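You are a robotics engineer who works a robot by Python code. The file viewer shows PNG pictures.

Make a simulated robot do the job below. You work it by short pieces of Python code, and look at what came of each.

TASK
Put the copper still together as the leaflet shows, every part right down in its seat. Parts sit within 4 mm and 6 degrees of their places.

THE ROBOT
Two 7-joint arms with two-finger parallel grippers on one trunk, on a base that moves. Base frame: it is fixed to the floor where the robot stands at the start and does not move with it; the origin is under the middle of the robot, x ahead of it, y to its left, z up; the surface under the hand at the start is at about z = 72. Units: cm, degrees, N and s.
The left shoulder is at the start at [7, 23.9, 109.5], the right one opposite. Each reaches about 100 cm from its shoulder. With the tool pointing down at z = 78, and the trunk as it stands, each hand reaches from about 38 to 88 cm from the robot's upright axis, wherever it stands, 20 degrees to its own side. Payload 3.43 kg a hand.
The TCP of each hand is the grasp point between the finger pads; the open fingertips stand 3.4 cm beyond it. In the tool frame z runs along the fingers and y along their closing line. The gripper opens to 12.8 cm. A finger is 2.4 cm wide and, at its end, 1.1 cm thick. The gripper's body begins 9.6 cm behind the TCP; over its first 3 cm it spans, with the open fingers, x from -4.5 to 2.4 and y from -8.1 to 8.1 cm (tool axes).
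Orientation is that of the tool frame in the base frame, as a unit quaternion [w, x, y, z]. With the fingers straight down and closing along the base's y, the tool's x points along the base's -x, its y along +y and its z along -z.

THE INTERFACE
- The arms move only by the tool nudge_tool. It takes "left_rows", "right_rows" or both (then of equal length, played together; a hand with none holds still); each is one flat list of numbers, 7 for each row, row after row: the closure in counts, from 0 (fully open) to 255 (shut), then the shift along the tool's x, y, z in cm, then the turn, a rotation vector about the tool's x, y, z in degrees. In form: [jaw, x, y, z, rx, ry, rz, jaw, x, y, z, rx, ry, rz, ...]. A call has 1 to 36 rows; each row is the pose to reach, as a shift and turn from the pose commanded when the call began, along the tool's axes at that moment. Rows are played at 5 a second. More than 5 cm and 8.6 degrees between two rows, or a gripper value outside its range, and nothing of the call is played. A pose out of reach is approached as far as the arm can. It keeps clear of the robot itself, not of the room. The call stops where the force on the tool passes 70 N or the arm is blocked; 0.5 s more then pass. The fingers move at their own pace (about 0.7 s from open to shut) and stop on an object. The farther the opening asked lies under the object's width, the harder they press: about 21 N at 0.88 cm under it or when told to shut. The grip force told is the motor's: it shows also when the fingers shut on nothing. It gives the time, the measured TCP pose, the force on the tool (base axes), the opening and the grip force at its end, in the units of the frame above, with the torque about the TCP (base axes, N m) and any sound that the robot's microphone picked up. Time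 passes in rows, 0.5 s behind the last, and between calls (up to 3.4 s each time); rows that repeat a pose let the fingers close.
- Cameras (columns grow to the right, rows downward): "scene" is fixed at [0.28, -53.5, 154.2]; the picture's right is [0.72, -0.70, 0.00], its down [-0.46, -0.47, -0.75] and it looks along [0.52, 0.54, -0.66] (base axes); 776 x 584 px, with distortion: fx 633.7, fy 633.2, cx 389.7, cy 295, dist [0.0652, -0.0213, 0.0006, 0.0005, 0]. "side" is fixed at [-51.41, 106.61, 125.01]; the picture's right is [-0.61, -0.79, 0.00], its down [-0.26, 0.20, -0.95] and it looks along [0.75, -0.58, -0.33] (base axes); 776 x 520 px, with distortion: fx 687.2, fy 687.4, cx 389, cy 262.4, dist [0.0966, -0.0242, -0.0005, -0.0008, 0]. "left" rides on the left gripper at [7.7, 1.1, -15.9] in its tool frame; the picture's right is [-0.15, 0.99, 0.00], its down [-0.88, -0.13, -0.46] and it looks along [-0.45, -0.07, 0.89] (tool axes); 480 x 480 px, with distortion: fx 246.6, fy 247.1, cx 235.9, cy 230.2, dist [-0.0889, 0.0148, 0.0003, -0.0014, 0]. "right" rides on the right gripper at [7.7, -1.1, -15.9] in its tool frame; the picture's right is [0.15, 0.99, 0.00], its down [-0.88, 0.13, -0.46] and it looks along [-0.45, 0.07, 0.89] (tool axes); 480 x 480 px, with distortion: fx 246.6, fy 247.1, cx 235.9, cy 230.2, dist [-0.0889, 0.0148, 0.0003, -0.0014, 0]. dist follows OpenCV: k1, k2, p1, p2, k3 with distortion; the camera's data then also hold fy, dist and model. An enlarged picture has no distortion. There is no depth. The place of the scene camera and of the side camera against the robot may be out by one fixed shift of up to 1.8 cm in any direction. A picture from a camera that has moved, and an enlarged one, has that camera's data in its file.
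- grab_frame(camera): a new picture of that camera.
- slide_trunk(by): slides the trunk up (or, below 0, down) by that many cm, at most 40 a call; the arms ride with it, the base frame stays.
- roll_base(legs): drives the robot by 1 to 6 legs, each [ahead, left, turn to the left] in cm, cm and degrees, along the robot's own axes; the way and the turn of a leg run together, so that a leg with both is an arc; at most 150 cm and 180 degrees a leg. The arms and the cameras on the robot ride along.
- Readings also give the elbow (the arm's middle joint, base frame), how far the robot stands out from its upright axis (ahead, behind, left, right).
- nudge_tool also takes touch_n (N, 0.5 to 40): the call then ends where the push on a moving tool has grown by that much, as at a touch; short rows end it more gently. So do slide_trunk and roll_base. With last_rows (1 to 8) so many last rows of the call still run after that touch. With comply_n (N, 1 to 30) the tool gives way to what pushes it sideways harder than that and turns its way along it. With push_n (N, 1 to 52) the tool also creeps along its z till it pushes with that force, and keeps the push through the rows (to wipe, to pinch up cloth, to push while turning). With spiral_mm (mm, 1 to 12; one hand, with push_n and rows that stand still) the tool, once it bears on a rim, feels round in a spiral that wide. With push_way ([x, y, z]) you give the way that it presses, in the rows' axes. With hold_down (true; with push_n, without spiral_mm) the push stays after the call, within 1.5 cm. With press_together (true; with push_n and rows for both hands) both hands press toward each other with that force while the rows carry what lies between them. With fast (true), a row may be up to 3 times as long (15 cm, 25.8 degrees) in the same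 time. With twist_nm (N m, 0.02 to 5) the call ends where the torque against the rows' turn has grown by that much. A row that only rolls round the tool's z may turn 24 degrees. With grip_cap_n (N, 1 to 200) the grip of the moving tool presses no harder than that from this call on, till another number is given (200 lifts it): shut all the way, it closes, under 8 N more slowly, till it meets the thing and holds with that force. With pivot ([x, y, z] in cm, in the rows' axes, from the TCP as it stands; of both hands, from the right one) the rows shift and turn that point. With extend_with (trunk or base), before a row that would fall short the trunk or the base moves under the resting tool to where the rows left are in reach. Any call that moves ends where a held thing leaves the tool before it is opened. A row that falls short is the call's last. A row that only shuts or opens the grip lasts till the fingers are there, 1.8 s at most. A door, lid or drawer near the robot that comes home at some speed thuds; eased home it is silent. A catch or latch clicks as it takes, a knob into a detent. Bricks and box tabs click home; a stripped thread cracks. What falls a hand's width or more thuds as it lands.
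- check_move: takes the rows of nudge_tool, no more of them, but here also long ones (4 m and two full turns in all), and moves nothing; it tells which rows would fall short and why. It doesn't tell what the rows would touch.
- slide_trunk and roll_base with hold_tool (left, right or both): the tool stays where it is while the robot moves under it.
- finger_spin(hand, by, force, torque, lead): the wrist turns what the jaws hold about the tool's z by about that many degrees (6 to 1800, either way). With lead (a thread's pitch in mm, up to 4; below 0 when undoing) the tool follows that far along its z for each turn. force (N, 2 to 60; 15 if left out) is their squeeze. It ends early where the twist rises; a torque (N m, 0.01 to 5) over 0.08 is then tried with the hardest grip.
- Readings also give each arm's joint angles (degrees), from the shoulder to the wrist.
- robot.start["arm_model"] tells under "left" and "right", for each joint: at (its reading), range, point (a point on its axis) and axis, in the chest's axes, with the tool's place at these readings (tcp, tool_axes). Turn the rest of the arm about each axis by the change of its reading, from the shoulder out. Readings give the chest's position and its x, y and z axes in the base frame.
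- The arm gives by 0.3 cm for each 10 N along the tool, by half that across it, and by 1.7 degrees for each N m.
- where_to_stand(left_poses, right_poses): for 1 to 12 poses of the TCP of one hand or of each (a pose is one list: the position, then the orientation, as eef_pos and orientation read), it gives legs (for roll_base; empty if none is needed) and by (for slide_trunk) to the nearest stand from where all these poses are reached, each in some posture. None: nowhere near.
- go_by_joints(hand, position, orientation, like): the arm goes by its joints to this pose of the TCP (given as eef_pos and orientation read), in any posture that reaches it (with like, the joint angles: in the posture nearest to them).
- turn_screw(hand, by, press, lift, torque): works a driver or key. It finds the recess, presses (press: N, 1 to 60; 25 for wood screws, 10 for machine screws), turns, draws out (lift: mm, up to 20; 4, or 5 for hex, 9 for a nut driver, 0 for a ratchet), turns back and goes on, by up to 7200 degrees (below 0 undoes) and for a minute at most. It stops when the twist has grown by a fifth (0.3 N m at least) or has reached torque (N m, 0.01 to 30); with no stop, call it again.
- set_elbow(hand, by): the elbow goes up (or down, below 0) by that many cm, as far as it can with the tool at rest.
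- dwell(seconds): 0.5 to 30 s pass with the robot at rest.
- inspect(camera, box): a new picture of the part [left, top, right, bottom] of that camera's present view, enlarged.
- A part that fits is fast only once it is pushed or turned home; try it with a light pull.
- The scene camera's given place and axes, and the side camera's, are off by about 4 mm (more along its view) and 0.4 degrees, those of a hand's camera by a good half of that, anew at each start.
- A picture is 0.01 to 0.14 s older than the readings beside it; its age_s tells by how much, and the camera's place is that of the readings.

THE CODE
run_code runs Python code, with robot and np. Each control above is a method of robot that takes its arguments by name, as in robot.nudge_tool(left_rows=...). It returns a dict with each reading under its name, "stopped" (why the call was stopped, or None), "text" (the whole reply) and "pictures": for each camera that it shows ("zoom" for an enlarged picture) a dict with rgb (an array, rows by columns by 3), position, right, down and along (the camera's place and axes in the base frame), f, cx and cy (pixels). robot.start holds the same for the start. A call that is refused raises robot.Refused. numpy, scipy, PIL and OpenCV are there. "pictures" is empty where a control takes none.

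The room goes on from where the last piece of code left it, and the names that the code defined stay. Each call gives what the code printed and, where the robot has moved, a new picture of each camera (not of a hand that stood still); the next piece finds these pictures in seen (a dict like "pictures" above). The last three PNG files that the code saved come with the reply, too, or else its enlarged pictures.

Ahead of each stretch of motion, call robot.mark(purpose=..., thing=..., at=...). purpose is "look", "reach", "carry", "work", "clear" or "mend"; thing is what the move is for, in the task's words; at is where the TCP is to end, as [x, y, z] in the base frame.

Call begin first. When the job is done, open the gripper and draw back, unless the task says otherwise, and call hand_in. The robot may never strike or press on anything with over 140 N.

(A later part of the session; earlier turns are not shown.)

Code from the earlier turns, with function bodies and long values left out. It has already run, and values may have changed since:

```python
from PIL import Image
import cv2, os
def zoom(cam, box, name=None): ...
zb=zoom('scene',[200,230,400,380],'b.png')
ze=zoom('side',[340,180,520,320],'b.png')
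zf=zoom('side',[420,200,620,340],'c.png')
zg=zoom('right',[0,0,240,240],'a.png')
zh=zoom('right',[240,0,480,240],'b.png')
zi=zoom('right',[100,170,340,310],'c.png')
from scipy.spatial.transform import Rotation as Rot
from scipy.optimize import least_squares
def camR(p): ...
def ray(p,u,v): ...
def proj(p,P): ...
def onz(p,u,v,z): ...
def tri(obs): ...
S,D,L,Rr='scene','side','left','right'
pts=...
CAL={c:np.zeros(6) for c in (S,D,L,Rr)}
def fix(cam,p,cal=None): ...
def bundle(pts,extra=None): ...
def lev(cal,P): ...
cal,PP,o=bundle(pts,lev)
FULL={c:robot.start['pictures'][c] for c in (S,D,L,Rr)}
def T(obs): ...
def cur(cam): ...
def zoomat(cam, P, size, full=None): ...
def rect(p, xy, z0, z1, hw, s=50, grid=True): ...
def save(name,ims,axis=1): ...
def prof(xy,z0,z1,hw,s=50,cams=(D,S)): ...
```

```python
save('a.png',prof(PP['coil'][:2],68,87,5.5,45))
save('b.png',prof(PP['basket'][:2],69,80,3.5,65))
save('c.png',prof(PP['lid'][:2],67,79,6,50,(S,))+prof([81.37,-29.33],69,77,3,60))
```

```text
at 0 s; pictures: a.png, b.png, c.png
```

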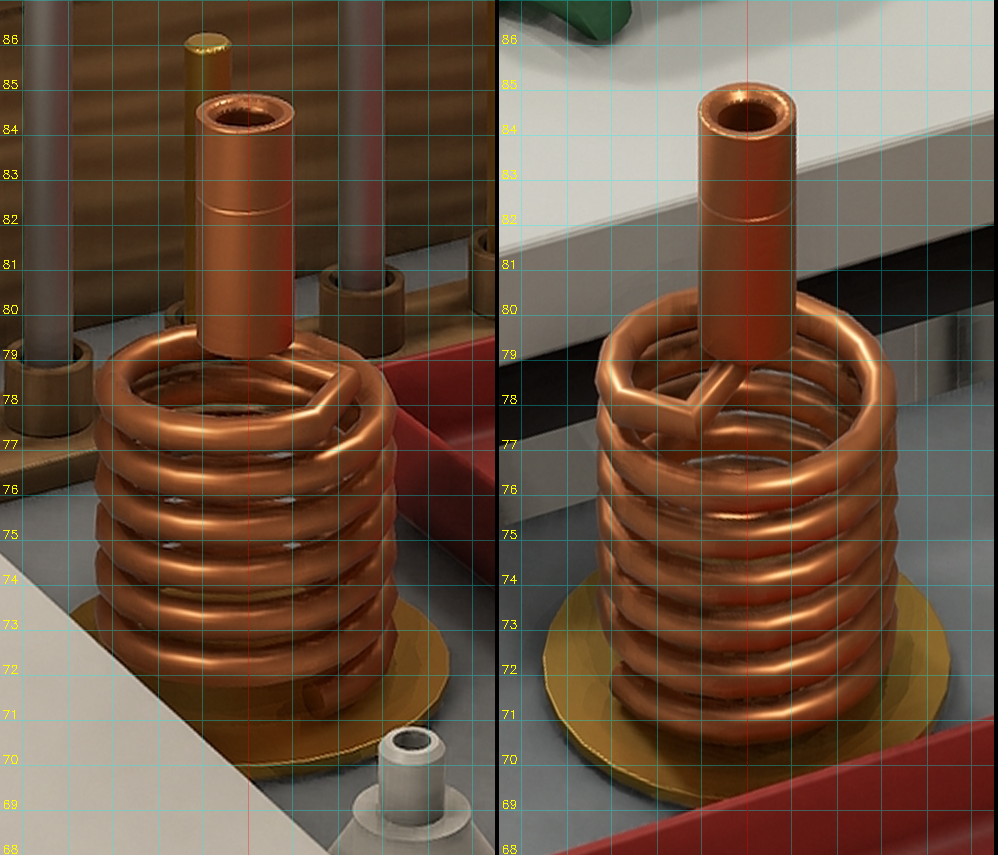

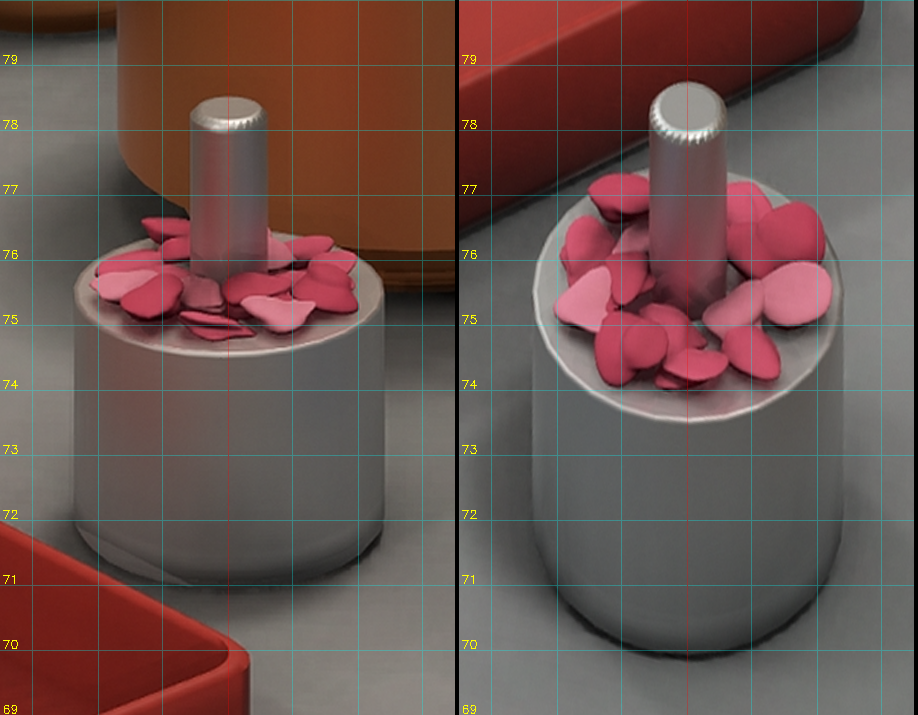

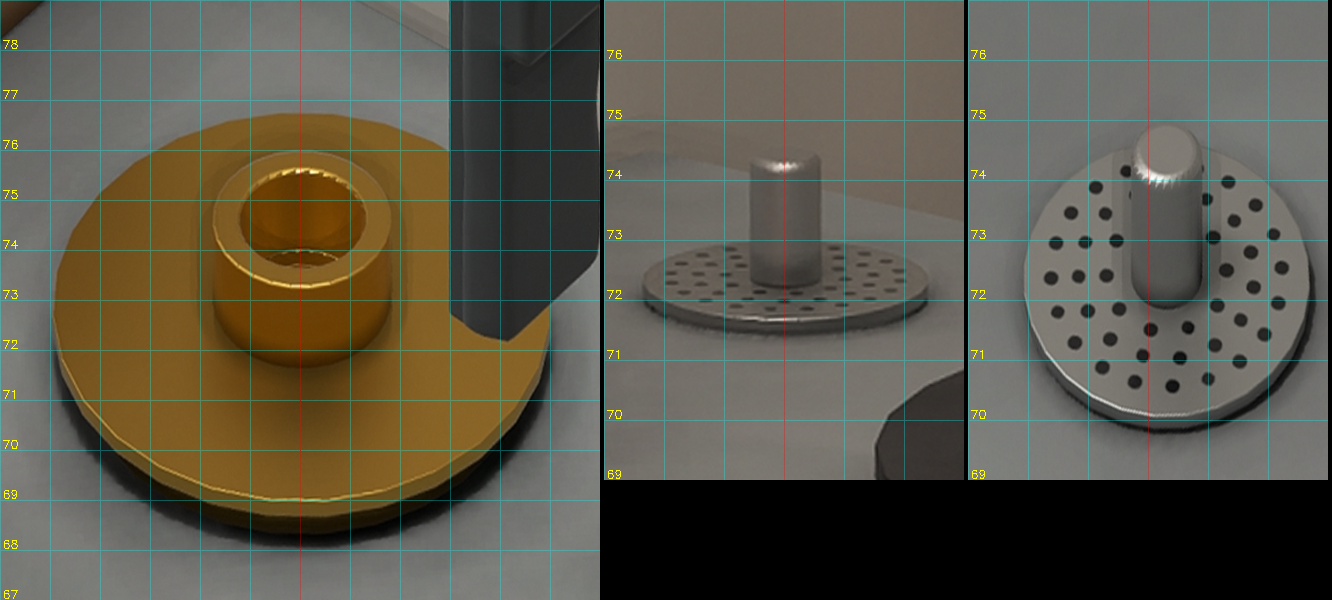

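```python
save('a.png',[rect(zoomat(D,[65.5,-25.95,73],14),[65.5,-25.95],69,77,9,60),rect(zoomat(D,[46.3,-27.6,73],14),[46.3,-27.6],69,77,9,60)],0)
def top(p,c,z,hw,s=50,grid=True):
    # view from above at height z: up is +x, left is +y
    a=np.arange(hw,-hw,-1/s); Y,X=np.meshgrid(a+c[1],a+c[0])
    uv=proj(p,np.stack([X.ravel(),Y.ravel(),np.full(X.size,z)],1)).astype(np.float32).reshape(len(a),len(a),2)
    im=cv2.remap(np.ascontiguousarray(p['rgb']),uv[...,0],uv[...,1],cv2.INTER_CUBIC)
    if grid:
        g=im.copy()
        for k in range(-int(hw),int(hw)+1):
            x=int(round((k+hw)*s)); col=(0,255,255) if k else (255,0,0)
            cv2.line(g,(x,0),(x,g.shape[0]),col,1); cv2.line(g,(0,x),(g.shape[1],x),col,1)
        im=cv2.addWeighted(im,0.75,g,0.25,0)
    return im
save('b.png',[top(zoomat(S,[65.5,-25.95,73],18),[65.5,-25.95],73.4,9,35),top(zoomat(S,[46.3,-27.6,73],18),[46.3,-27.6],73.4,9,35)])
save('c.png',prof(PP['sockBF'][:2],72,78,2,80)+prof(PP['br1'][:2],70,83,2,50)+prof(PP['thermo'][:2],70,83,2,50))
```

```text
at 0 s; pictures: a.png, b.png, c.png
```

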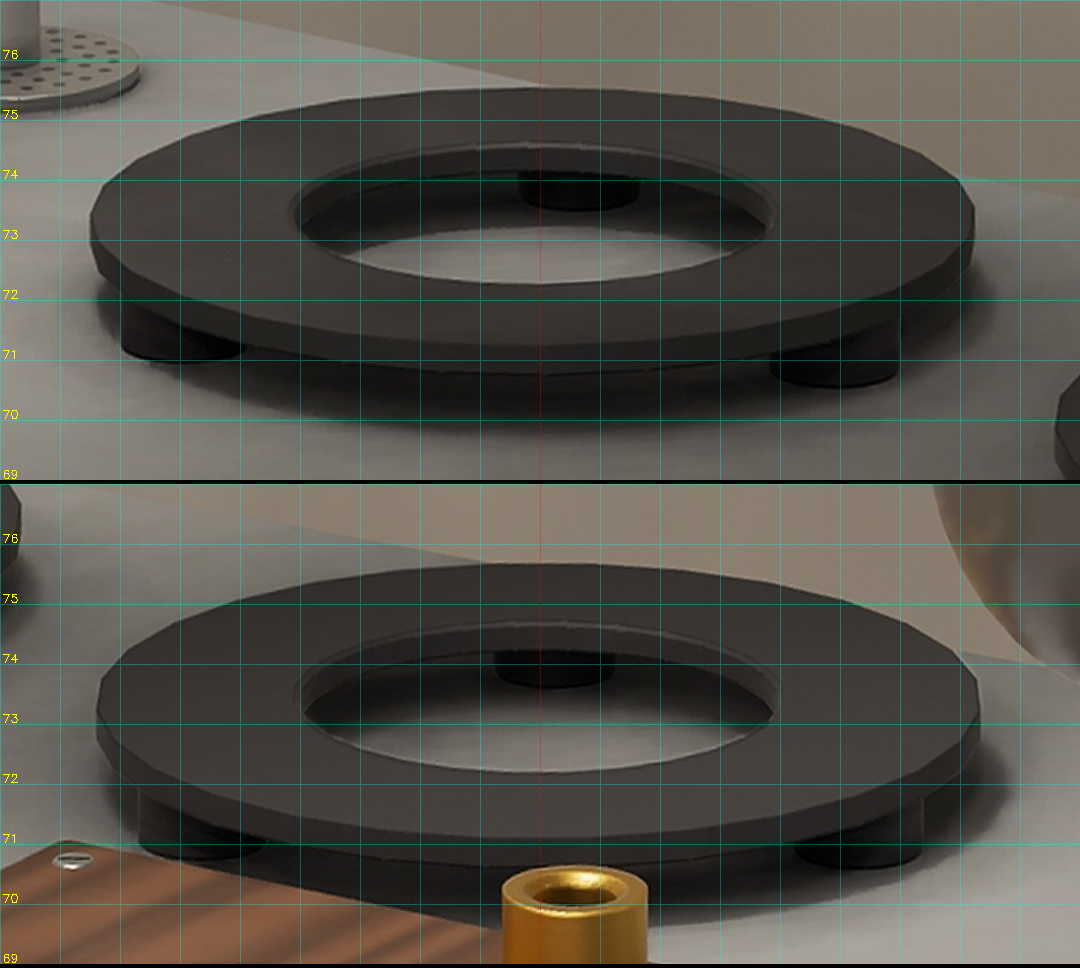

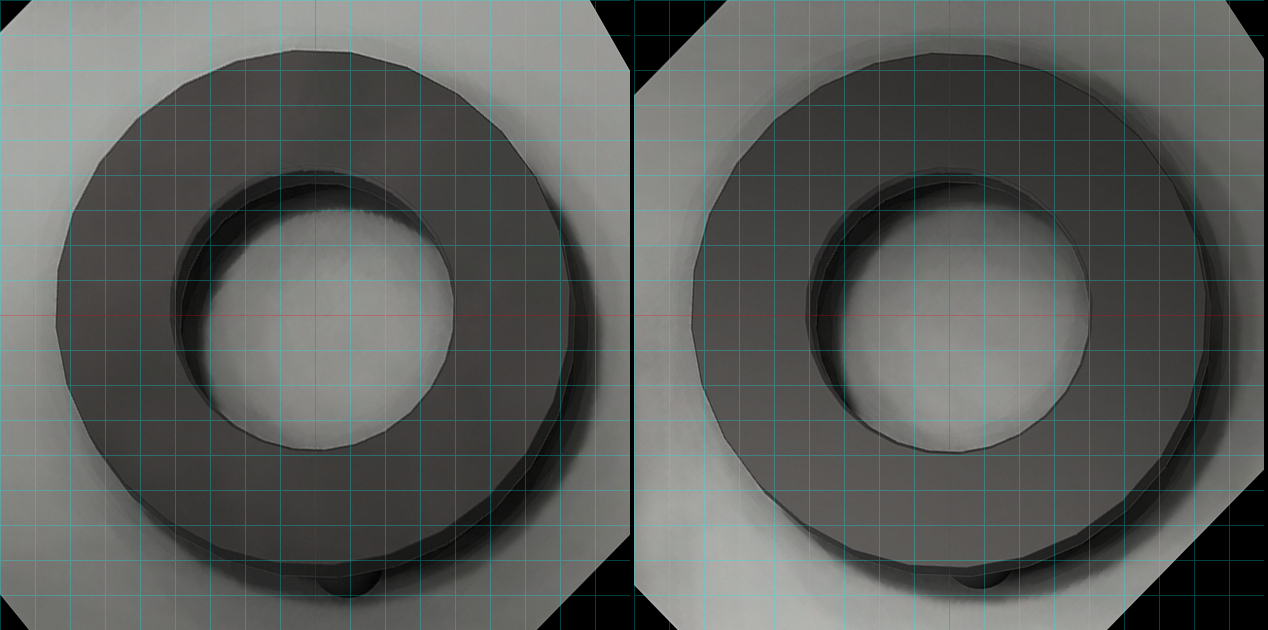

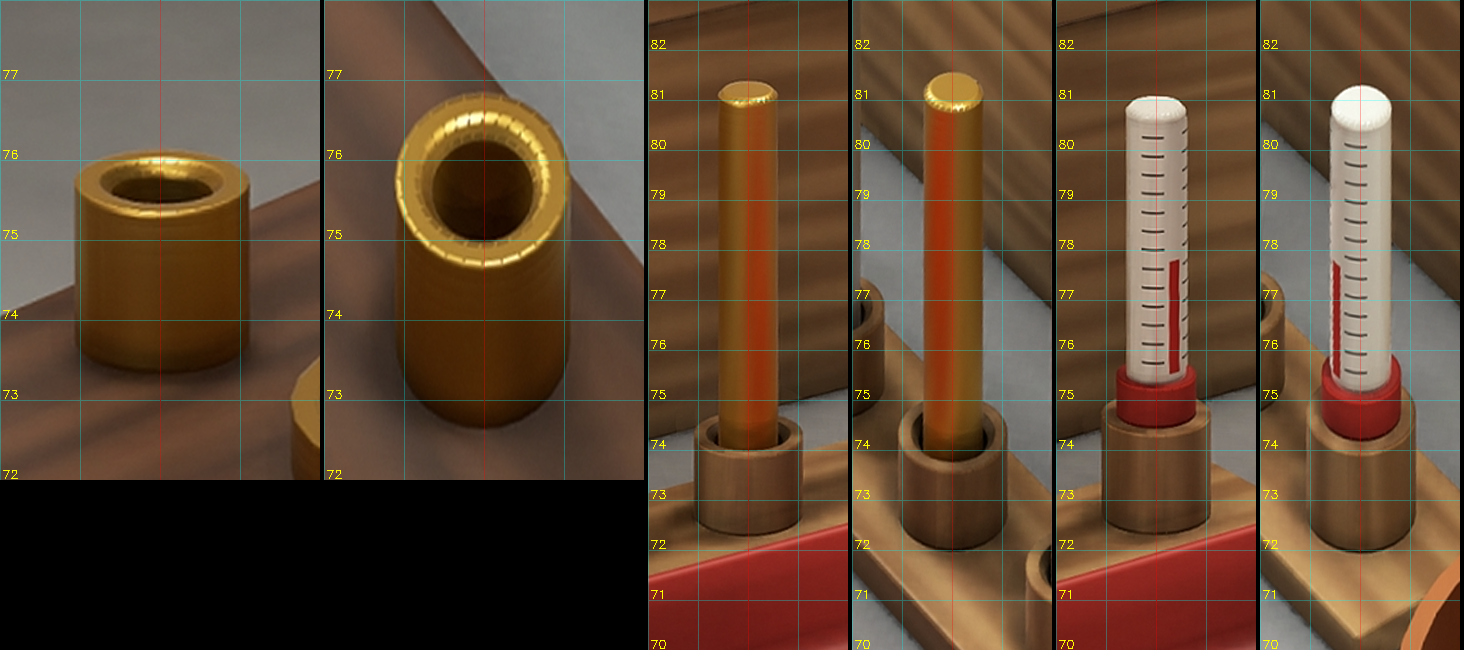

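```python
ST=dict(robot.start)
def q2R(q): return Rot.from_quat([q[1],q[2],q[3],q[0]]).as_matrix()
def R2q(R):
    x,y,z,w=Rot.from_matrix(R).as_quat(); return [float(w),float(x),float(y),float(z)]
def pose(h,st=None):
    st=st or ST; return np.array(st[h+'_eef_pos'],float), q2R(st[h+'_orientation'])
def tipcorners(h,st=None):
    st=st or ST; p,R=pose(h,st); w=st[h+'_gripper_width']/2
    return {(s,x,t):p+R@np.array([x*1.2,s*(w+t*1.1),3.4]) for s in(-1,1) for x in(-1,1) for t in (0,1)}
def mark(p,Ps,col=(255,0,0),im=None,r=2):
    im=p['rgb'].copy() if im is None else im
    for u,v in proj(p,np.array(Ps)): cv2.circle(im,(int(round(u*16)),int(round(v*16))),r*16,col,1,cv2.LINE_AA,4)
    return im
ims=[];TZ={}
for h in (L,Rr):
    C=tipcorners(h)
    for s in (-1,1):
        Ps=[v for k,v in C.items() if k[0]==s]; z=zoomat(S,np.mean(Ps,0)+[0,0,1],8); TZ[h,s]=z
        ims.append(mark(z,Ps)[92:492,188:588])
save('a.png',[np.concatenate(ims[:2],1),np.concatenate(ims[2:],1)],0)
ims=[]
for h in (L,Rr):
    C=tipcorners(h)
    for s in (-1,1):
        Ps=[v for k,v in C.items() if k[0]==s]; z=zoomat(h,np.mean(Ps,0),7); TZ[h,s,'h']=z
        ims.append(mark(z,Ps))
save('b.png',[np.concatenate(ims[:2],1),np.concatenate(ims[2:],1)],0)
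```

```text
at 0 s; pictures: a.png, b.png
```

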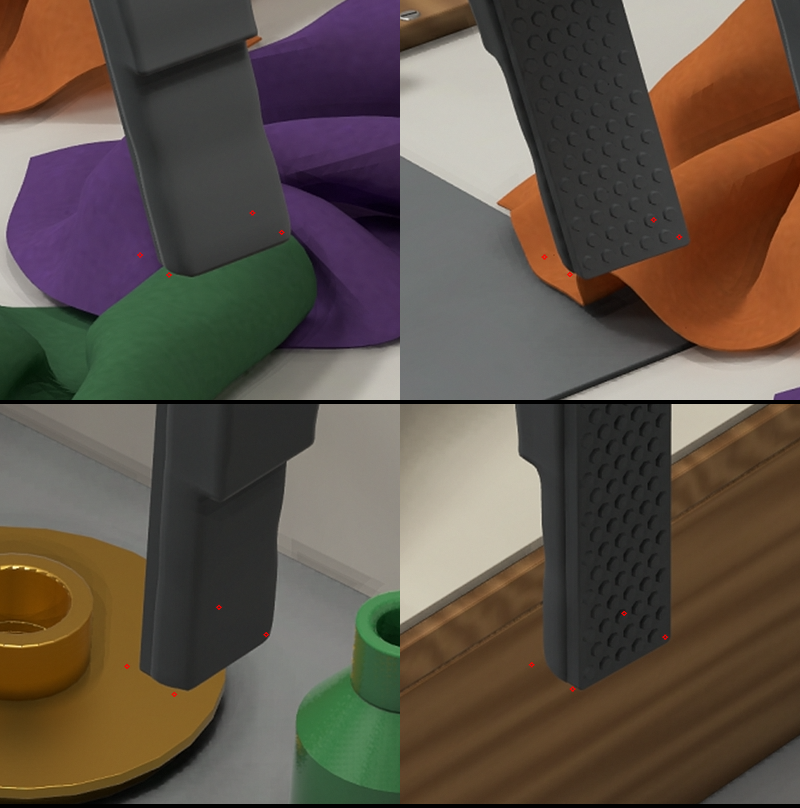

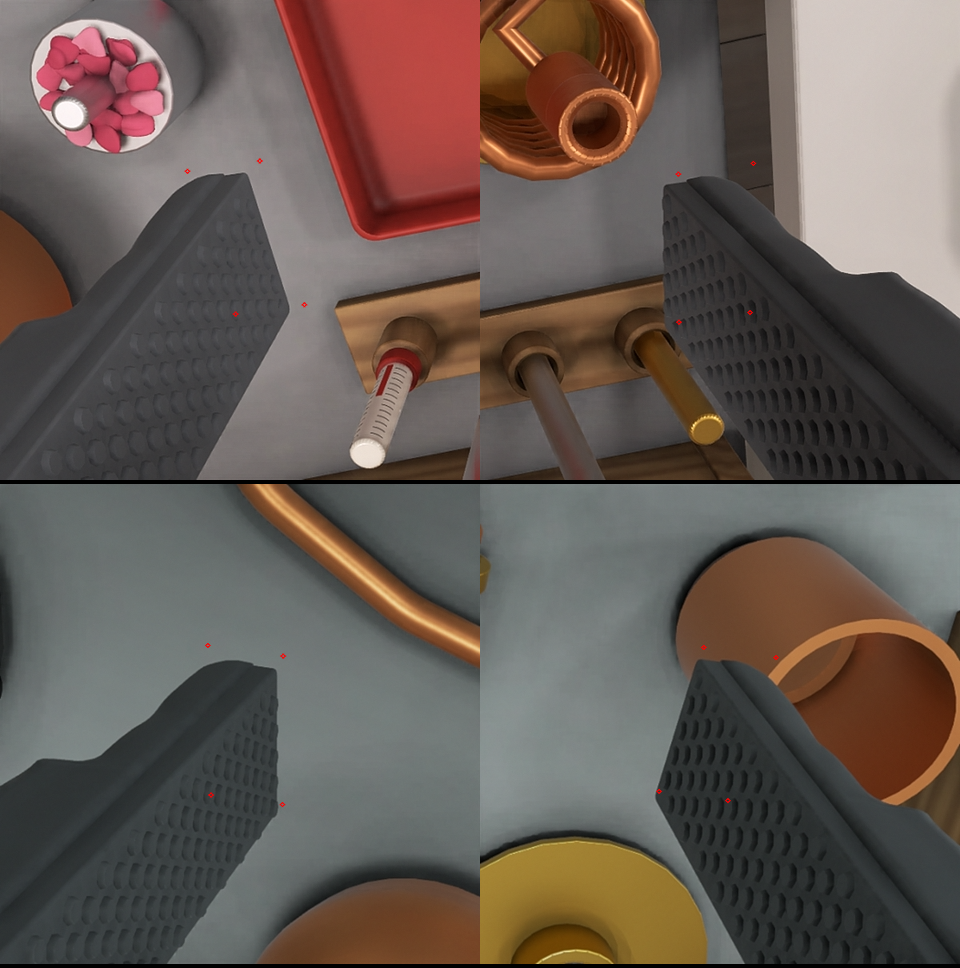

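```python
ST0=dict(robot.start)
TIP=[(S,TZ[L,1],L,ST0,1,1,181+188,278+92),(S,TZ[L,1],L,ST0,1,-1,290+188,243+92),
(S,TZ[Rr,1],Rr,ST0,1,1,182+188,285+92),(S,TZ[Rr,1],Rr,ST0,1,-1,271+188,236+92),(S,TZ[Rr,-1],Rr,ST0,-1,1,141+188,265+92),
(L,TZ[L,-1,'h'],L,ST0,-1,1,247,173),(L,TZ[L,-1,'h'],L,ST0,-1,-1,289,310),(L,TZ[L,1,'h'],L,ST0,1,1,184,185),(L,TZ[L,1,'h'],L,ST0,1,-1,185,329),
(Rr,TZ[Rr,-1,'h'],Rr,ST0,-1,1,276,185),(Rr,TZ[Rr,-1,'h'],Rr,ST0,-1,-1,277,328),(Rr,TZ[Rr,1,'h'],Rr,ST0,1,1,218,176),(Rr,TZ[Rr,1,'h'],Rr,ST0,1,-1,176,313)]
def unfix(cam,q,cal=None):
    c=(cal or CAL)[cam]; R=Rot.from_rotvec(np.radians(c[3:])).as_matrix().T@camR(q)
    p=dict(q); p['position']=q['position']-R.T@c[:3]; p['right'],p['down'],p['along']=R; return p
TIP=[(t[0],unfix(t[0],t[1]))+t[2:] for t in TIP]
def tipres(cal):
    r=[]
    for c,z,h,st,s,x,u,v in TIP:
        p,R=pose(h,st); P=p+R@np.array([x*1.16,s*(st[h+'_gripper_width']/2+0.03),3.4])
        r+=list((proj(fix(c,z,cal),P)[0]-[u,v])/2.5)
    return r
cal,PP2,o=bundle(pts,lambda c,P: lev(c,P)+tipres(c))
print(cal, np.sqrt(np.mean(o.fun**2))); print(np.array(tipres(cal))*2.5)
for k in PP: print(k,PP2[k],PP2[k]-PP[k])
for c in (S,D): print(c, camR(robot.start['pictures'][c]).T@cal[c][:3])
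CAL.update(cal); PP=PP2
```

```text
{'scene': array([-0.309,  0.112, -1.609, -0.037,  0.029, -0.251]), 'side': array([ 1.165, -0.009,  0.058, -0.08 , -0.154,  0.003]), 'left': array([ 0.196, -0.108, -0.113, -0.13 , -0.007, -0.069]), 'right': array([ 0.091, -0.106, -0.034, -0.026, -0.204, -0.173])} 0.45802428303692905
[ 1.552 -0.139 -1.989 -1.55   0.635  0.72   0.764 -0.56  -1.803 -0.937 -0.141 -0.307  1.465  0.507 -0.132  0.604  0.298 -1.483  0.531 -0.073 -0.72
 -0.371 -0.341 -1.223 -0.999  0.065]
screwNL [31.372 18.189 73.797] [-0.179  0.194  0.009]
screwFL [43.996 19.054 73.816] [-0.161  0.173  0.005]
screwFR [ 46.579 -15.555  73.815] [-0.188  0.142  0.007]
sockBF [43.265 11.575 75.737] [-0.162  0.161  0.007]
sockBNL [33.628 16.303 75.734] [-0.174  0.189  0.01 ]
sockBNR [34.339  5.667 75.748] [-0.175  0.167  0.008]
sockCF [44.723 -8.375 75.745] [-0.177  0.132  0.008]
basket [44.753 29.997 78.3  ] [-0.151  0.191  0.008]
thermo [57.21  37.12  80.885] [-0.127  0.19   0.004]
st1 [56.916 41.604 85.154] [-0.124  0.202  0.012]
st2 [56.275 50.54  85.159] [-0.126  0.207  0.012]
st3 [55.608 59.514 85.144] [-0.125  0.216  0.013]
br1 [56.562 46.079 81.164] [-0.131  0.201  0.008]
br2 [55.962 55.006 81.163] [-0.129  0.211  0.008]
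br3 [55.309 63.981 81.164] [-0.127  0.219  0.009]
funnel [33.585 60.884 75.334] [-0.158  0.241  0.019]
coil [43.442 59.927 84.537] [-0.139  0.23   0.022]
burner [35.163 27.112 77.551] [-0.167  0.204  0.018]
bottle [78.551  4.584 79.316] [-0.125  0.103 -0.005]
lid [77.585 15.181 74.751] [-0.173  0.079  0.041]
scene [-1.115 -0.704  0.978]
side [-0.67  -0.955 -0.01 ]
at 0 s; pictures: none, as the robot has not moved
```

```python
from scipy.ndimage import map_coordinates, gaussian_filter
def circ(c,r,n=72,a0=0,a1=360):
    a=np.radians(np.linspace(a0,a1,n,endpoint=False)); return np.array(c)+r*np.stack([np.cos(a),np.sin(a),0*a],1)
def edgepts(p,P,Pn,w):
    # strongest edge along the picture's normal, within w px
    if '_g' not in p or p['_g'].shape!=p['rgb'].shape: p['_g']=gaussian_filter(p['rgb'].astype(float),(0.9,0.9,0))
    uv=proj(p,P); t=proj(p,Pn)-uv; t/=np.linalg.norm(t,axis=1)[:,None]; n=np.stack([t[:,1],-t[:,0]],1)
    s=np.arange(-w-1,w+1.01,0.25); Q=uv[:,None]+s[None,:,None]*n[:,None]
    I=np.stack([map_coordinates(p['_g'][...,k],[Q[...,1],Q[...,0]],order=1,mode='nearest') for k in range(3)],-1)
    G=np.linalg.norm(I[:,8:]-I[:,:-8],axis=-1); k=G.argmax(1); ss=s[4:-4]
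    H,W=p['rgb'].shape[:2]
    ok=(k>0)&(k<len(ss)-1)&(uv[:,0]>3)&(uv[:,1]>3)&(uv[:,0]<W-4)&(uv[:,1]<H-4)&(G.max(1)>6)
    return uv+ss[k][:,None]*n,n,ok
def fitc(pics,c,r,free='xy',ws=(8,4,3),arcs=None,show=None):
    x=np.r_[c,r].astype(float); idx=['xyzr'.index(k) for k in free]
    arcs=arcs or [(0,360)]*len(pics)
    for w in ws:
        E=[edgepts(p,circ(x[:3],x[3],72,*a),circ(x[:3],x[3],72,a[0]+1,a[1]+1),w) for p,a in zip(pics,arcs)]
        def res(v):
            y=x.copy(); y[idx]=v
            return np.concatenate([(((proj(p,circ(y[:3],y[3],72,*a))-e)*n).sum(1))[ok] for p,a,(e,n,ok) in zip(pics,arcs,E)])
        o=least_squares(res,x[idx],loss='cauchy',f_scale=0.7); x[idx]=o.x
    if show is not None:
        for p in pics:
            uv=proj(p,circ(x[:3],x[3],36)); im=mark(p,circ(x[:3],x[3],36),(0,255,0),r=1)
            a=np.maximum(uv.min(0)-15,0).astype(int); b=(uv.max(0)+15).astype(int); im=im[a[1]:b[1],a[0]:b[0]]
            if im.size:
                k=240/max(im.shape[:2]); show.append(cv2.resize(im,None,fx=k,fy=k,interpolation=cv2.INTER_CUBIC))
    return x,round(float(np.median(np.abs(o.fun))),2)
def grid(name,ims,n=6):
    rows=[]
    for i in range(0,len(ims),n):
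        r=ims[i:i+n]; H=max(a.shape[0] for a in r); rows.append(np.concatenate([np.pad(a,((0,H-a.shape[0]),(0,4),(0,0))) for a in r],1))
    save(name,rows,0)
def dirv(a): a=np.radians(a); return np.array([np.cos(a),np.sin(a),0])
Cb=np.array([37.077,11.18,0]); yaw=4.25; Cc=Cb+20*dirv(yaw-90)
sh=[]
vis={('b',0):(S,D,L,Rr),('b',120):(S,D,L),('b',240):(D,L),('c',0):(D,Rr),('c',120):(D,),('c',240):(D,)}
for (k,a),cams in vis.items():
    c=(Cb if k=='b' else Cc)+6.2*dirv(yaw+a)+[0,0,75.7]
    pics=[zoomat(cm,c,6) for cm in cams]
    print(k,a,c,fitc(pics,c,1.1,'xyzr' if len(cams)>1 else 'xy',ws=(4,3,2),show=sh))
grid('a.png',sh)
save('b.png',[top(zoomat(D,Cb+[0,0,74.4],14),Cb,74.4,5,50),top(zoomat(L,Cb+[0,0,74.4],10),Cb,74.4,5,50),top(zoomat(D,Cc+[0,0,74.4],14),Cc,74.4,5,50)])
```

```text
b 0 [43.26  11.639 75.7  ] (array([43.278, 11.594, 75.727,  1.058]), 0.7)
b 120 [33.588 16.305 75.7  ] (array([33.613, 16.31 , 75.775,  1.086]), 0.46)
b 240 [34.383  5.596 75.7  ] (array([34.398,  5.544, 75.741,  1.092]), 0.6)
c 0 [44.742 -8.306 75.7  ] (array([44.726, -8.306, 75.708,  1.051]), 0.49)
c 120 [35.07 -3.64 75.7 ] (array([35.162, -3.841, 75.7  ,  1.1  ]), 0.53)
c 240 [ 35.866 -14.349  75.7  ] (array([ 35.922, -14.546,  75.7  ,   1.1  ]), 0.56)
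at 0 s; pictures: a.png, b.png
```

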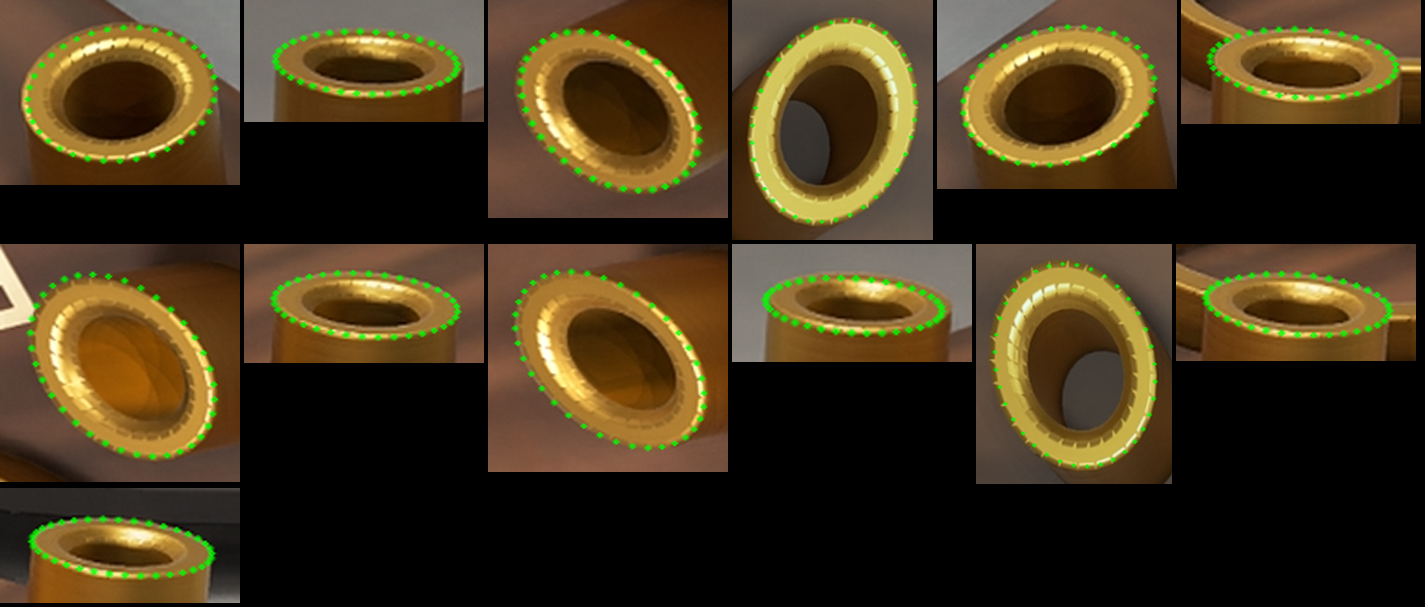

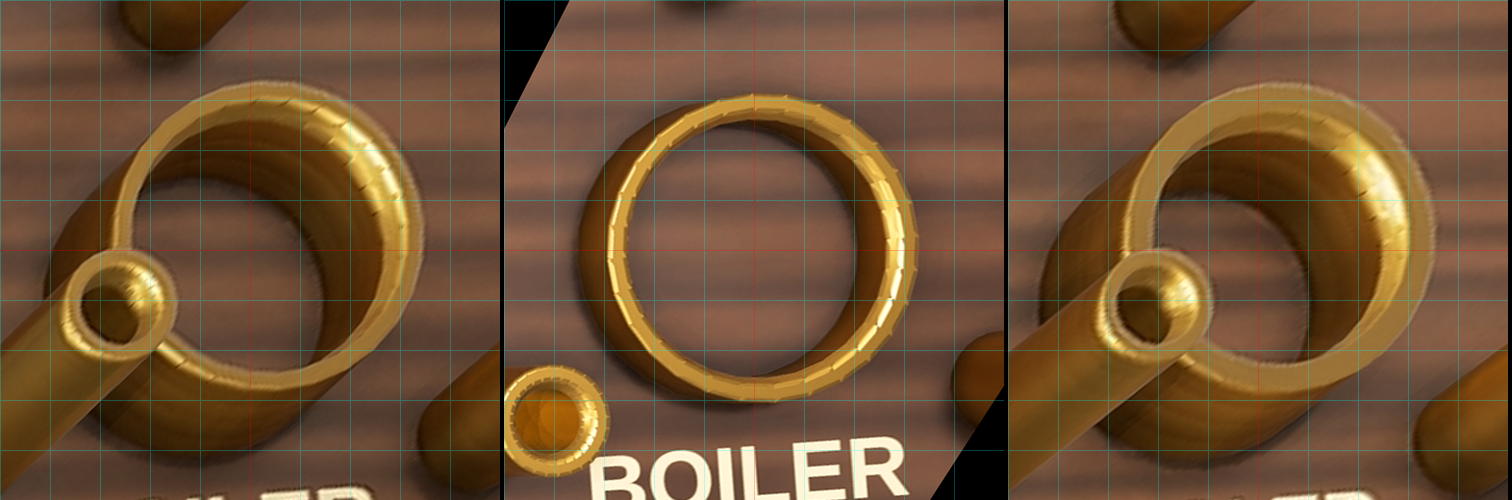

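```python
FS=FULL[S];FD=FULL[D]
print('leaf TL',T([(S,FS,250,25),(D,FD,109,122)]))
print('leaf BL',T([(S,FS,217,161),(D,FD,161,281)]))
print('leaf BR',T([(S,FS,347,228),(D,FD,351,237)]))
print('box bottom R',T([(S,zb,574,168),(D,ze,108,381)]))
print('box top R',T([(S,zb,556,38),(D,ze,106,221)]))
TL=T([(S,FS,250,25),(D,FD,109,122)])[0]
print('leaf TR',onz(fix(S,FS),391,72,TL[2]))
for n,(u,v) in dict(tabFR=(683,358),tabR=(540,565),tabN=(400,543)).items(): print(n,onz(fix(S,FS),u,v,71.9))
for n,(u,v) in dict(tabNL=(276,424),tabNR=(648,264)).items(): print(n,onz(fix(D,FD),u,v,71.9))
print('white table corner',T([(D,FD,270,389),(L,FULL[L],323,34)]))
zp=zoomat(Rr,[62,0,73],30)
save('a.png',top(fix(Rr,zoom(Rr,[130,90,300,260])),[62,-1],72.7,14,35))
save('b.png',[zoomat(D,[56,-10,73],8)['rgb'],zoomat(S,[66.5,8,73],8)['rgb']])
```

```text
leaf TL (array([ 76.294,  67.647, 108.348]), array([0.08, 0.08]))
leaf BL (array([61.776, 66.803, 82.32 ]), array([0.369, 0.369]))
leaf BR (array([64.414, 25.009, 82.615]), array([0.296, 0.296]))
box bottom R (array([63.758, 24.603, 72.035]), array([0.074, 0.074]))
box top R (array([63.209, 24.563, 81.559]), array([0.476, 0.476]))
leaf TR [ 80.233  28.654 108.348]
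tabFR [ 90.341 -34.479  71.9  ]
tabR [ 41.493 -38.98   71.9  ]
tabN [ 30.294 -23.931  71.9  ]
tabNL [24.536 65.832 71.9  ]
tabNR [ 31.872 -37.214  71.9  ]
white table corner (array([24.72 , 66.336, 77.512]), array([0.028, 0.028]))
at 0 s; pictures: a.png, b.png
```

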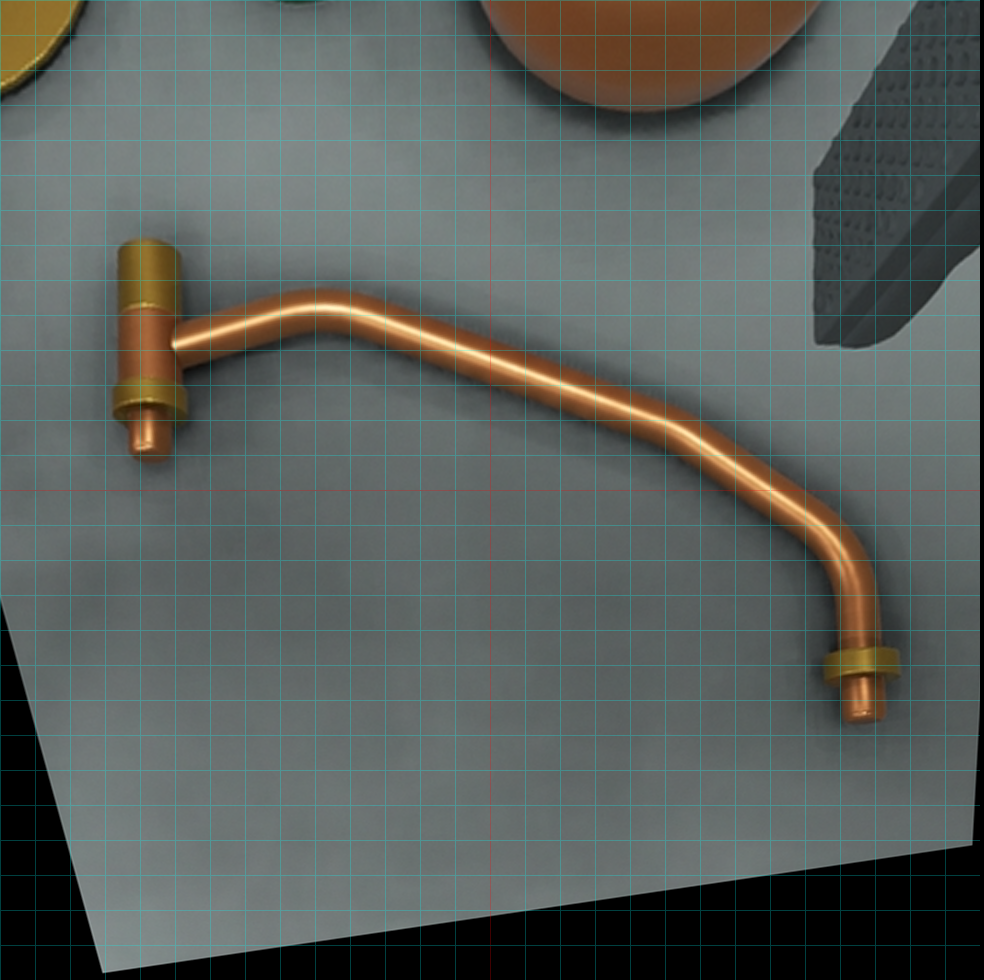

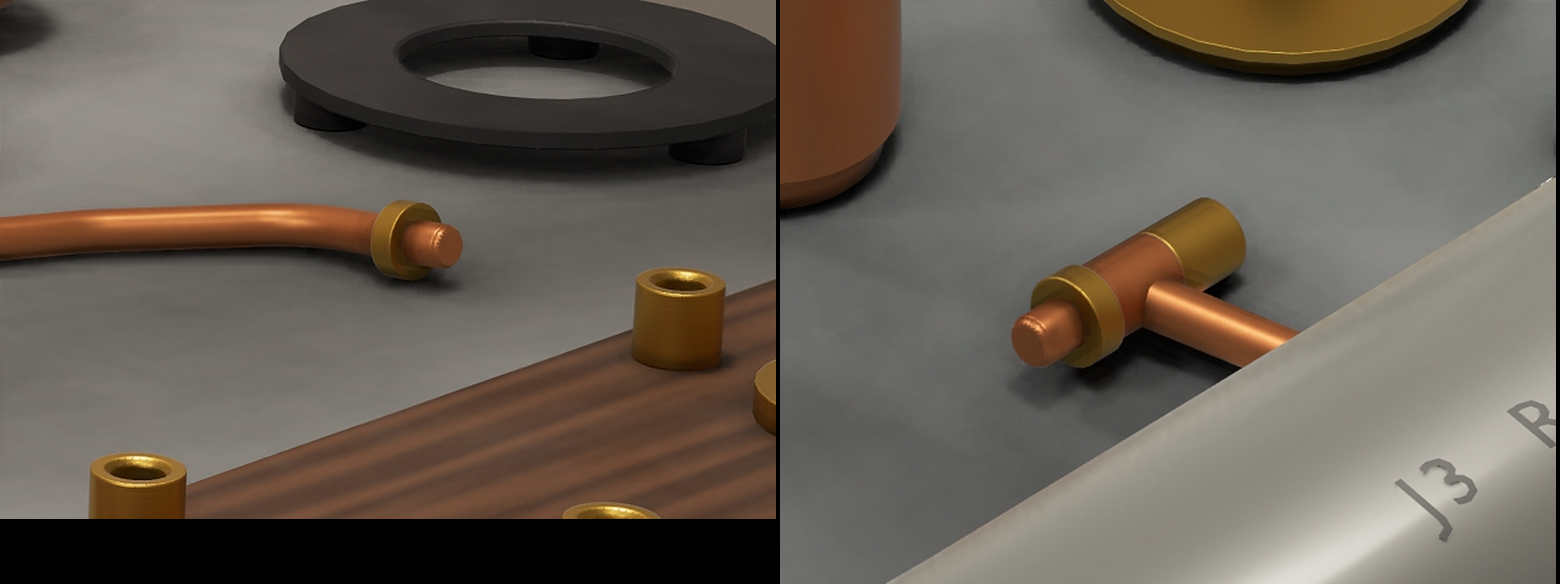

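```python
from scipy.spatial.transform import Slerp
import time as _t
R0=np.diag([-1.,1,-1])
def Rz(a): return Rot.from_euler('z',a,degrees=True).as_matrix()
def Rx(a): return Rot.from_euler('x',a,degrees=True).as_matrix()
def Ry(a): return Rot.from_euler('y',a,degrees=True).as_matrix()
def down(yaw=0): return Rz(yaw)@R0
def cnt(w): return float(np.clip(round(255*(1-w/12.8)),0,255))
CMD={h:list(pose(h)) for h in (L,Rr)}; JAW={L:0.,Rr:0.}
def plan(h,wps,v=4.2,acc=1.3,w=7.5,vend=0.0,start=None,jaw0=None):
    """wps: dicts p,R,(b blend radius),(j jaw width from here on / reached on the way to this point),(v speed on the way to it)"""
    p0,Rs=start or CMD[h]; Ps=[np.array(p0,float)]; RR=[Rs]; 
    for q in wps: Ps.append(np.array(q.get('p',Ps[-1]),float)); RR.append(q.get('R',RR[-1]))
    n=len(wps); ang=[np.degrees(Rot.from_matrix(RR[i].T@RR[i+1]).magnitude()) for i in range(n)]
    ln=[max(np.linalg.norm(Ps[i+1]-Ps[i]),ang[i]*v/w,1e-3) for i in range(n)]
    cum=np.r_[0,np.cumsum(ln)]; sl=Slerp(cum,Rot.from_matrix(np.array(RR)))
    def lin(s): return np.array([np.interp(s,cum,[p[k] for p in Ps]) for k in range(3)])
    bl=[0]+[min(wps[i].get('b',5),ln[i]*(0.95 if i==0 else 0.5),ln[i+1]*(0.95 if i+1==n-1 else 0.5)) for i in range(n-1)]+[0]
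    def at(s):
        s=min(max(s,0),cum[-1])
        for i in range(1,n):
            b=bl[i]
            if b>0 and abs(s-cum[i])<b:
                t=(s-cum[i]+b)/(2*b); P=(1-t)**2*lin(cum[i]-b)+2*t*(1-t)*Ps[i]+t*t*lin(cum[i]+b)
                Rm=Rot.from_matrix(RR[i]); a=(Rm.inv()*sl(cum[i]-b)).as_rotvec(); c=(Rm.inv()*sl(min(cum[i]+b,cum[-1]))).as_rotvec()
                return P,(Rm*Rot.from_rotvec((1-t)**2*a+t*t*c)).as_matrix()
        return lin(s),sl(s).as_matrix()
    N=int(cum[-1]/0.02)+2; ss=np.linspace(0,cum[-1],N); ds=ss[1]
    seg=np.minimum(np.searchsorted(cum,ss,side='right')-1,n-1)
    vm=np.array([wps[i].get('v',v) for i in seg],float); vm[0]=0; vm[-1]=vend
    for i in range(1,N): vm[i]=min(vm[i],np.sqrt(vm[i-1]**2+2*acc*ds))
    for i in range(N-2,-1,-1): vm[i]=min(vm[i],np.sqrt(vm[i+1]**2+2*acc*ds))
    tt=np.r_[0,np.cumsum(2*ds/np.maximum(vm[1:]+vm[:-1],1e-3))]; m=max(1,int(np.ceil(tt[-1])))
    js=[JAW[h] if jaw0 is None else jaw0]
    for q in wps: js.append(cnt(q['j']) if 'j' in q else js[-1])
    out=[]
    for k in range(1,m+1):
        s=np.interp(tt[-1]*k/m,tt,ss); P,R=at(s); i=min(np.searchsorted(cum,s-1e-9)-1,n-1); i=max(i,0)
        out.append((P,R,js[i+1]))
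    return out
def rows(h,tr,start=None):
    p0,Rs=start or CMD[h]; r=[]
    for P,R,j in tr: r+=[j]+list(Rs.T@(P-p0))+list(np.degrees(Rot.from_matrix(Rs.T@R).as_rotvec()))
    return [round(float(x),3) for x in r]
def pad(trs):
    n=max(len(t) for t in trs.values()); return {h:t+[t[-1]]*(n-len(t)) for h,t in trs.items()}
def check(**trs):
    trs=pad(trs); n=len(next(iter(trs.values()))); idx=np.unique(np.round(np.linspace(0,n-1,min(n,36))).astype(int))
    r=robot.check_move(**{h+'_rows':rows(h,[t[i] for i in idx]) for h,t in trs.items()}); print(n,'rows:',r['text']); return r
def rep(r,hs):
    for h in hs:
        p,R=pose(h,r); e=np.degrees(Rot.from_matrix(R@CMD[h][1].T).as_rotvec())
        print(h,'p',p,'err',p-CMD[h][0],'rot',np.round(e,2),'F',r[h+'_contact_force'],'M',r[h+'_moment'],'w',r[h+'_gripper_width'],'g',r[h+'_finger_force'],'\n   q',r[h+'_joint angles'],'elb',r[h+'_elbow'])
    print('t',r['time'],'chest',r['chest position'],'stopped:',r['stopped'], {k:v for k,v in r.items() if 'sound' in k or 'hear' in k})
def go(opts={},**trs):
    global ST
    trs=pad(trs); n=len(next(iter(trs.values()))); k=int(np.ceil(n/36)); cuts=np.round(np.linspace(0,n,k+1)).astype(int)
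    for a,b in zip(cuts[:-1],cuts[1:]):
        r=robot.nudge_tool(**{h+'_rows':rows(h,t[a:b]) for h,t in trs.items()},**opts); ST=r
        for h,t in trs.items(): CMD[h]=[t[b-1][0].copy(),t[b-1][1].copy()]; JAW[h]=t[b-1][2]
        if r['stopped']: break
    rep(r,trs)
    if r['stopped']:
        for h in trs: CMD[h]=list(pose(h,r))
    return r
def hold(h,wj=None,n=1): return [(CMD[h][0].copy(),CMD[h][1].copy(),JAW[h] if wj is None else cnt(wj))]*n
BUR=np.array([35.16,27.11,0])
sh=[]
print(fitc([zoomat(c,BUR+[0,0,75],8) for c in (S,D,L)],BUR+[0,0,74.5],2.5,'xyzr',ws=(6,3,2),show=sh))
print(fitc([zoomat(c,BUR+[0,0,75],8) for c in (S,D,L)],BUR+[0,0,76.5],1.1,'xyzr',ws=(6,3,2),show=sh)); grid('a.png',sh)
t=plan(L,[dict(p=BUR+[0,0,88],R=down(4),j=7.5),dict(p=BUR+[0,0,76.5]),dict(p=BUR+[0,0,84]),dict(p=Cb+[0,0,84]),dict(p=Cb+[0,0,78.4]),dict(p=Cb+[0,0,92]),dict(p=[78.55,4.6,88]),dict(p=[78.55,4.6,78.5]),dict(p=[78.55,4.6,90]),dict(p=Cc+[0,0,90]),dict(p=Cc+[0,0,80])])
# right hand waits where it will take the funnel over: fingers toward +y
RH=Rx(90)@down(0); print(RH)
t2=plan(Rr,[dict(p=[52,-30,100],R=Rx(45)@down(0))])
check(left=t,right=t2)
```

```text
(array([35.209, 27.055, 74.588,  2.46 ]), 0.63)
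(array([35.202, 27.071, 76.59 ,  1.061]), 0.46)
[[-1.  0.  0.]
 [ 0.  0.  1.]
 [ 0.  1. -0.]]
51 rows: left hand would fall short: row 6, 7, 8, 9, 10, 11, 12, 13 (row 6: joint 4 at its end (1 is at the shoulder); short by 3.1 cm and 1.0 degrees; another posture of the arm reaches the last pose; with extend_with the robot looks for a place from which the rows are in reach)
at 0 s; pictures: scene, side, a.png
```

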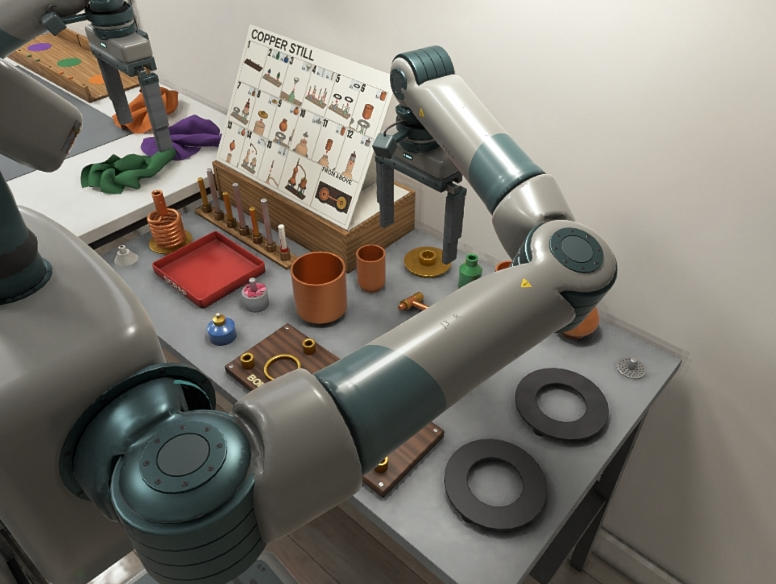

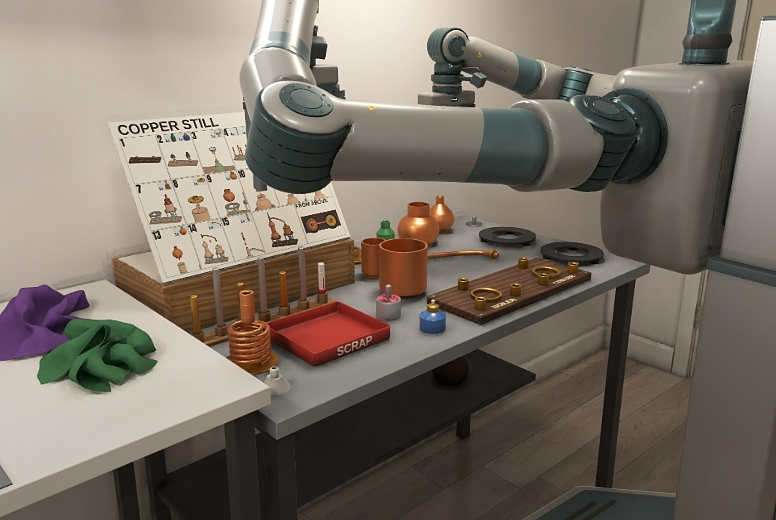

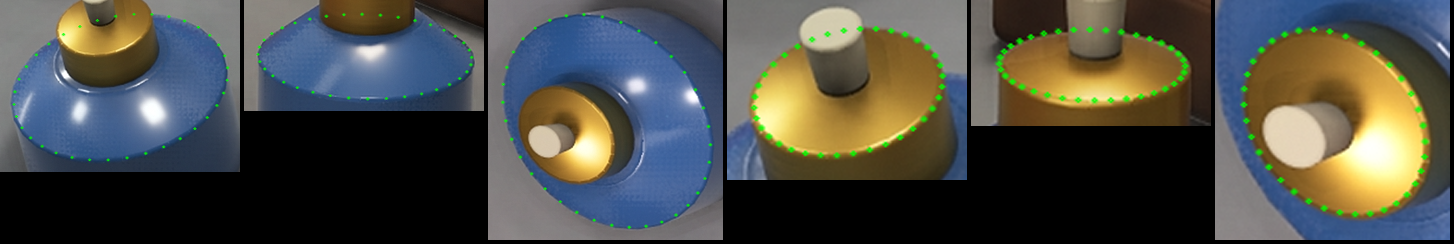

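```python
sh=[]; c=np.array([78.55,4.58,79.3])
pb=[zoomat(cm,c-[0,0,1],9) for cm in (S,D,Rr)]
print(fitc(pb,c,1.2,'xyzr',ws=(5,3,2),show=sh)); grid('a.png',sh)
BOT=np.array([78.55,4.58,0]); BUR=np.array([35.2,27.07,0])
RHl=Rx(-90)@down(0)
t=plan(L,[dict(p=[60,17,99],R=down(0),j=5,b=15),dict(p=BOT+[0,0,90],b=5),dict(p=BOT+[0,0,81.2])])
t2=plan(Rr,[dict(p=[52,-26,93],R=RH)])
check(left=t,right=t2)
dz=np.array([0,0,16.5])
def sim(h,ps,dz=dz,v=8):
    t=plan(h,[dict(p=np.array(p)-dz,R=R,b=0.1) for p,R in ps],v=v,acc=50,w=15); return check(**{h:t})
sim(L,[(Cc+[0,0,92],down()),(Cc+[0,0,83],down()),(Cc+[0,0,90],down()),(BUR+[0,0,84],down()),(BUR+[0,0,76.5],down()),(Cb+[0,0,84],down()),(Cb+[0,0,78.4],down())])
sim(L,[([33.6,60.9,77.4],down()),([33.6,60.9,90],down()),([52,3,109],RHl),([56,46,90],down()),([33.6,16.3,86],down()),([33.6,16.3,81],down())])
sim(Rr,[([52,-26,109],RH),([52,0,109],RH),(Cc+[0,0,92],down()),(Cc+[0,0,85],down())])
```

```text
(array([78.613,  4.565, 79.297,  1.194]), 0.5)
21 rows: every row is in reach
19 rows: every row is in reach
27 rows: every row is in reach
17 rows: every row is in reach
at 0 s; pictures: scene, side, a.png
```

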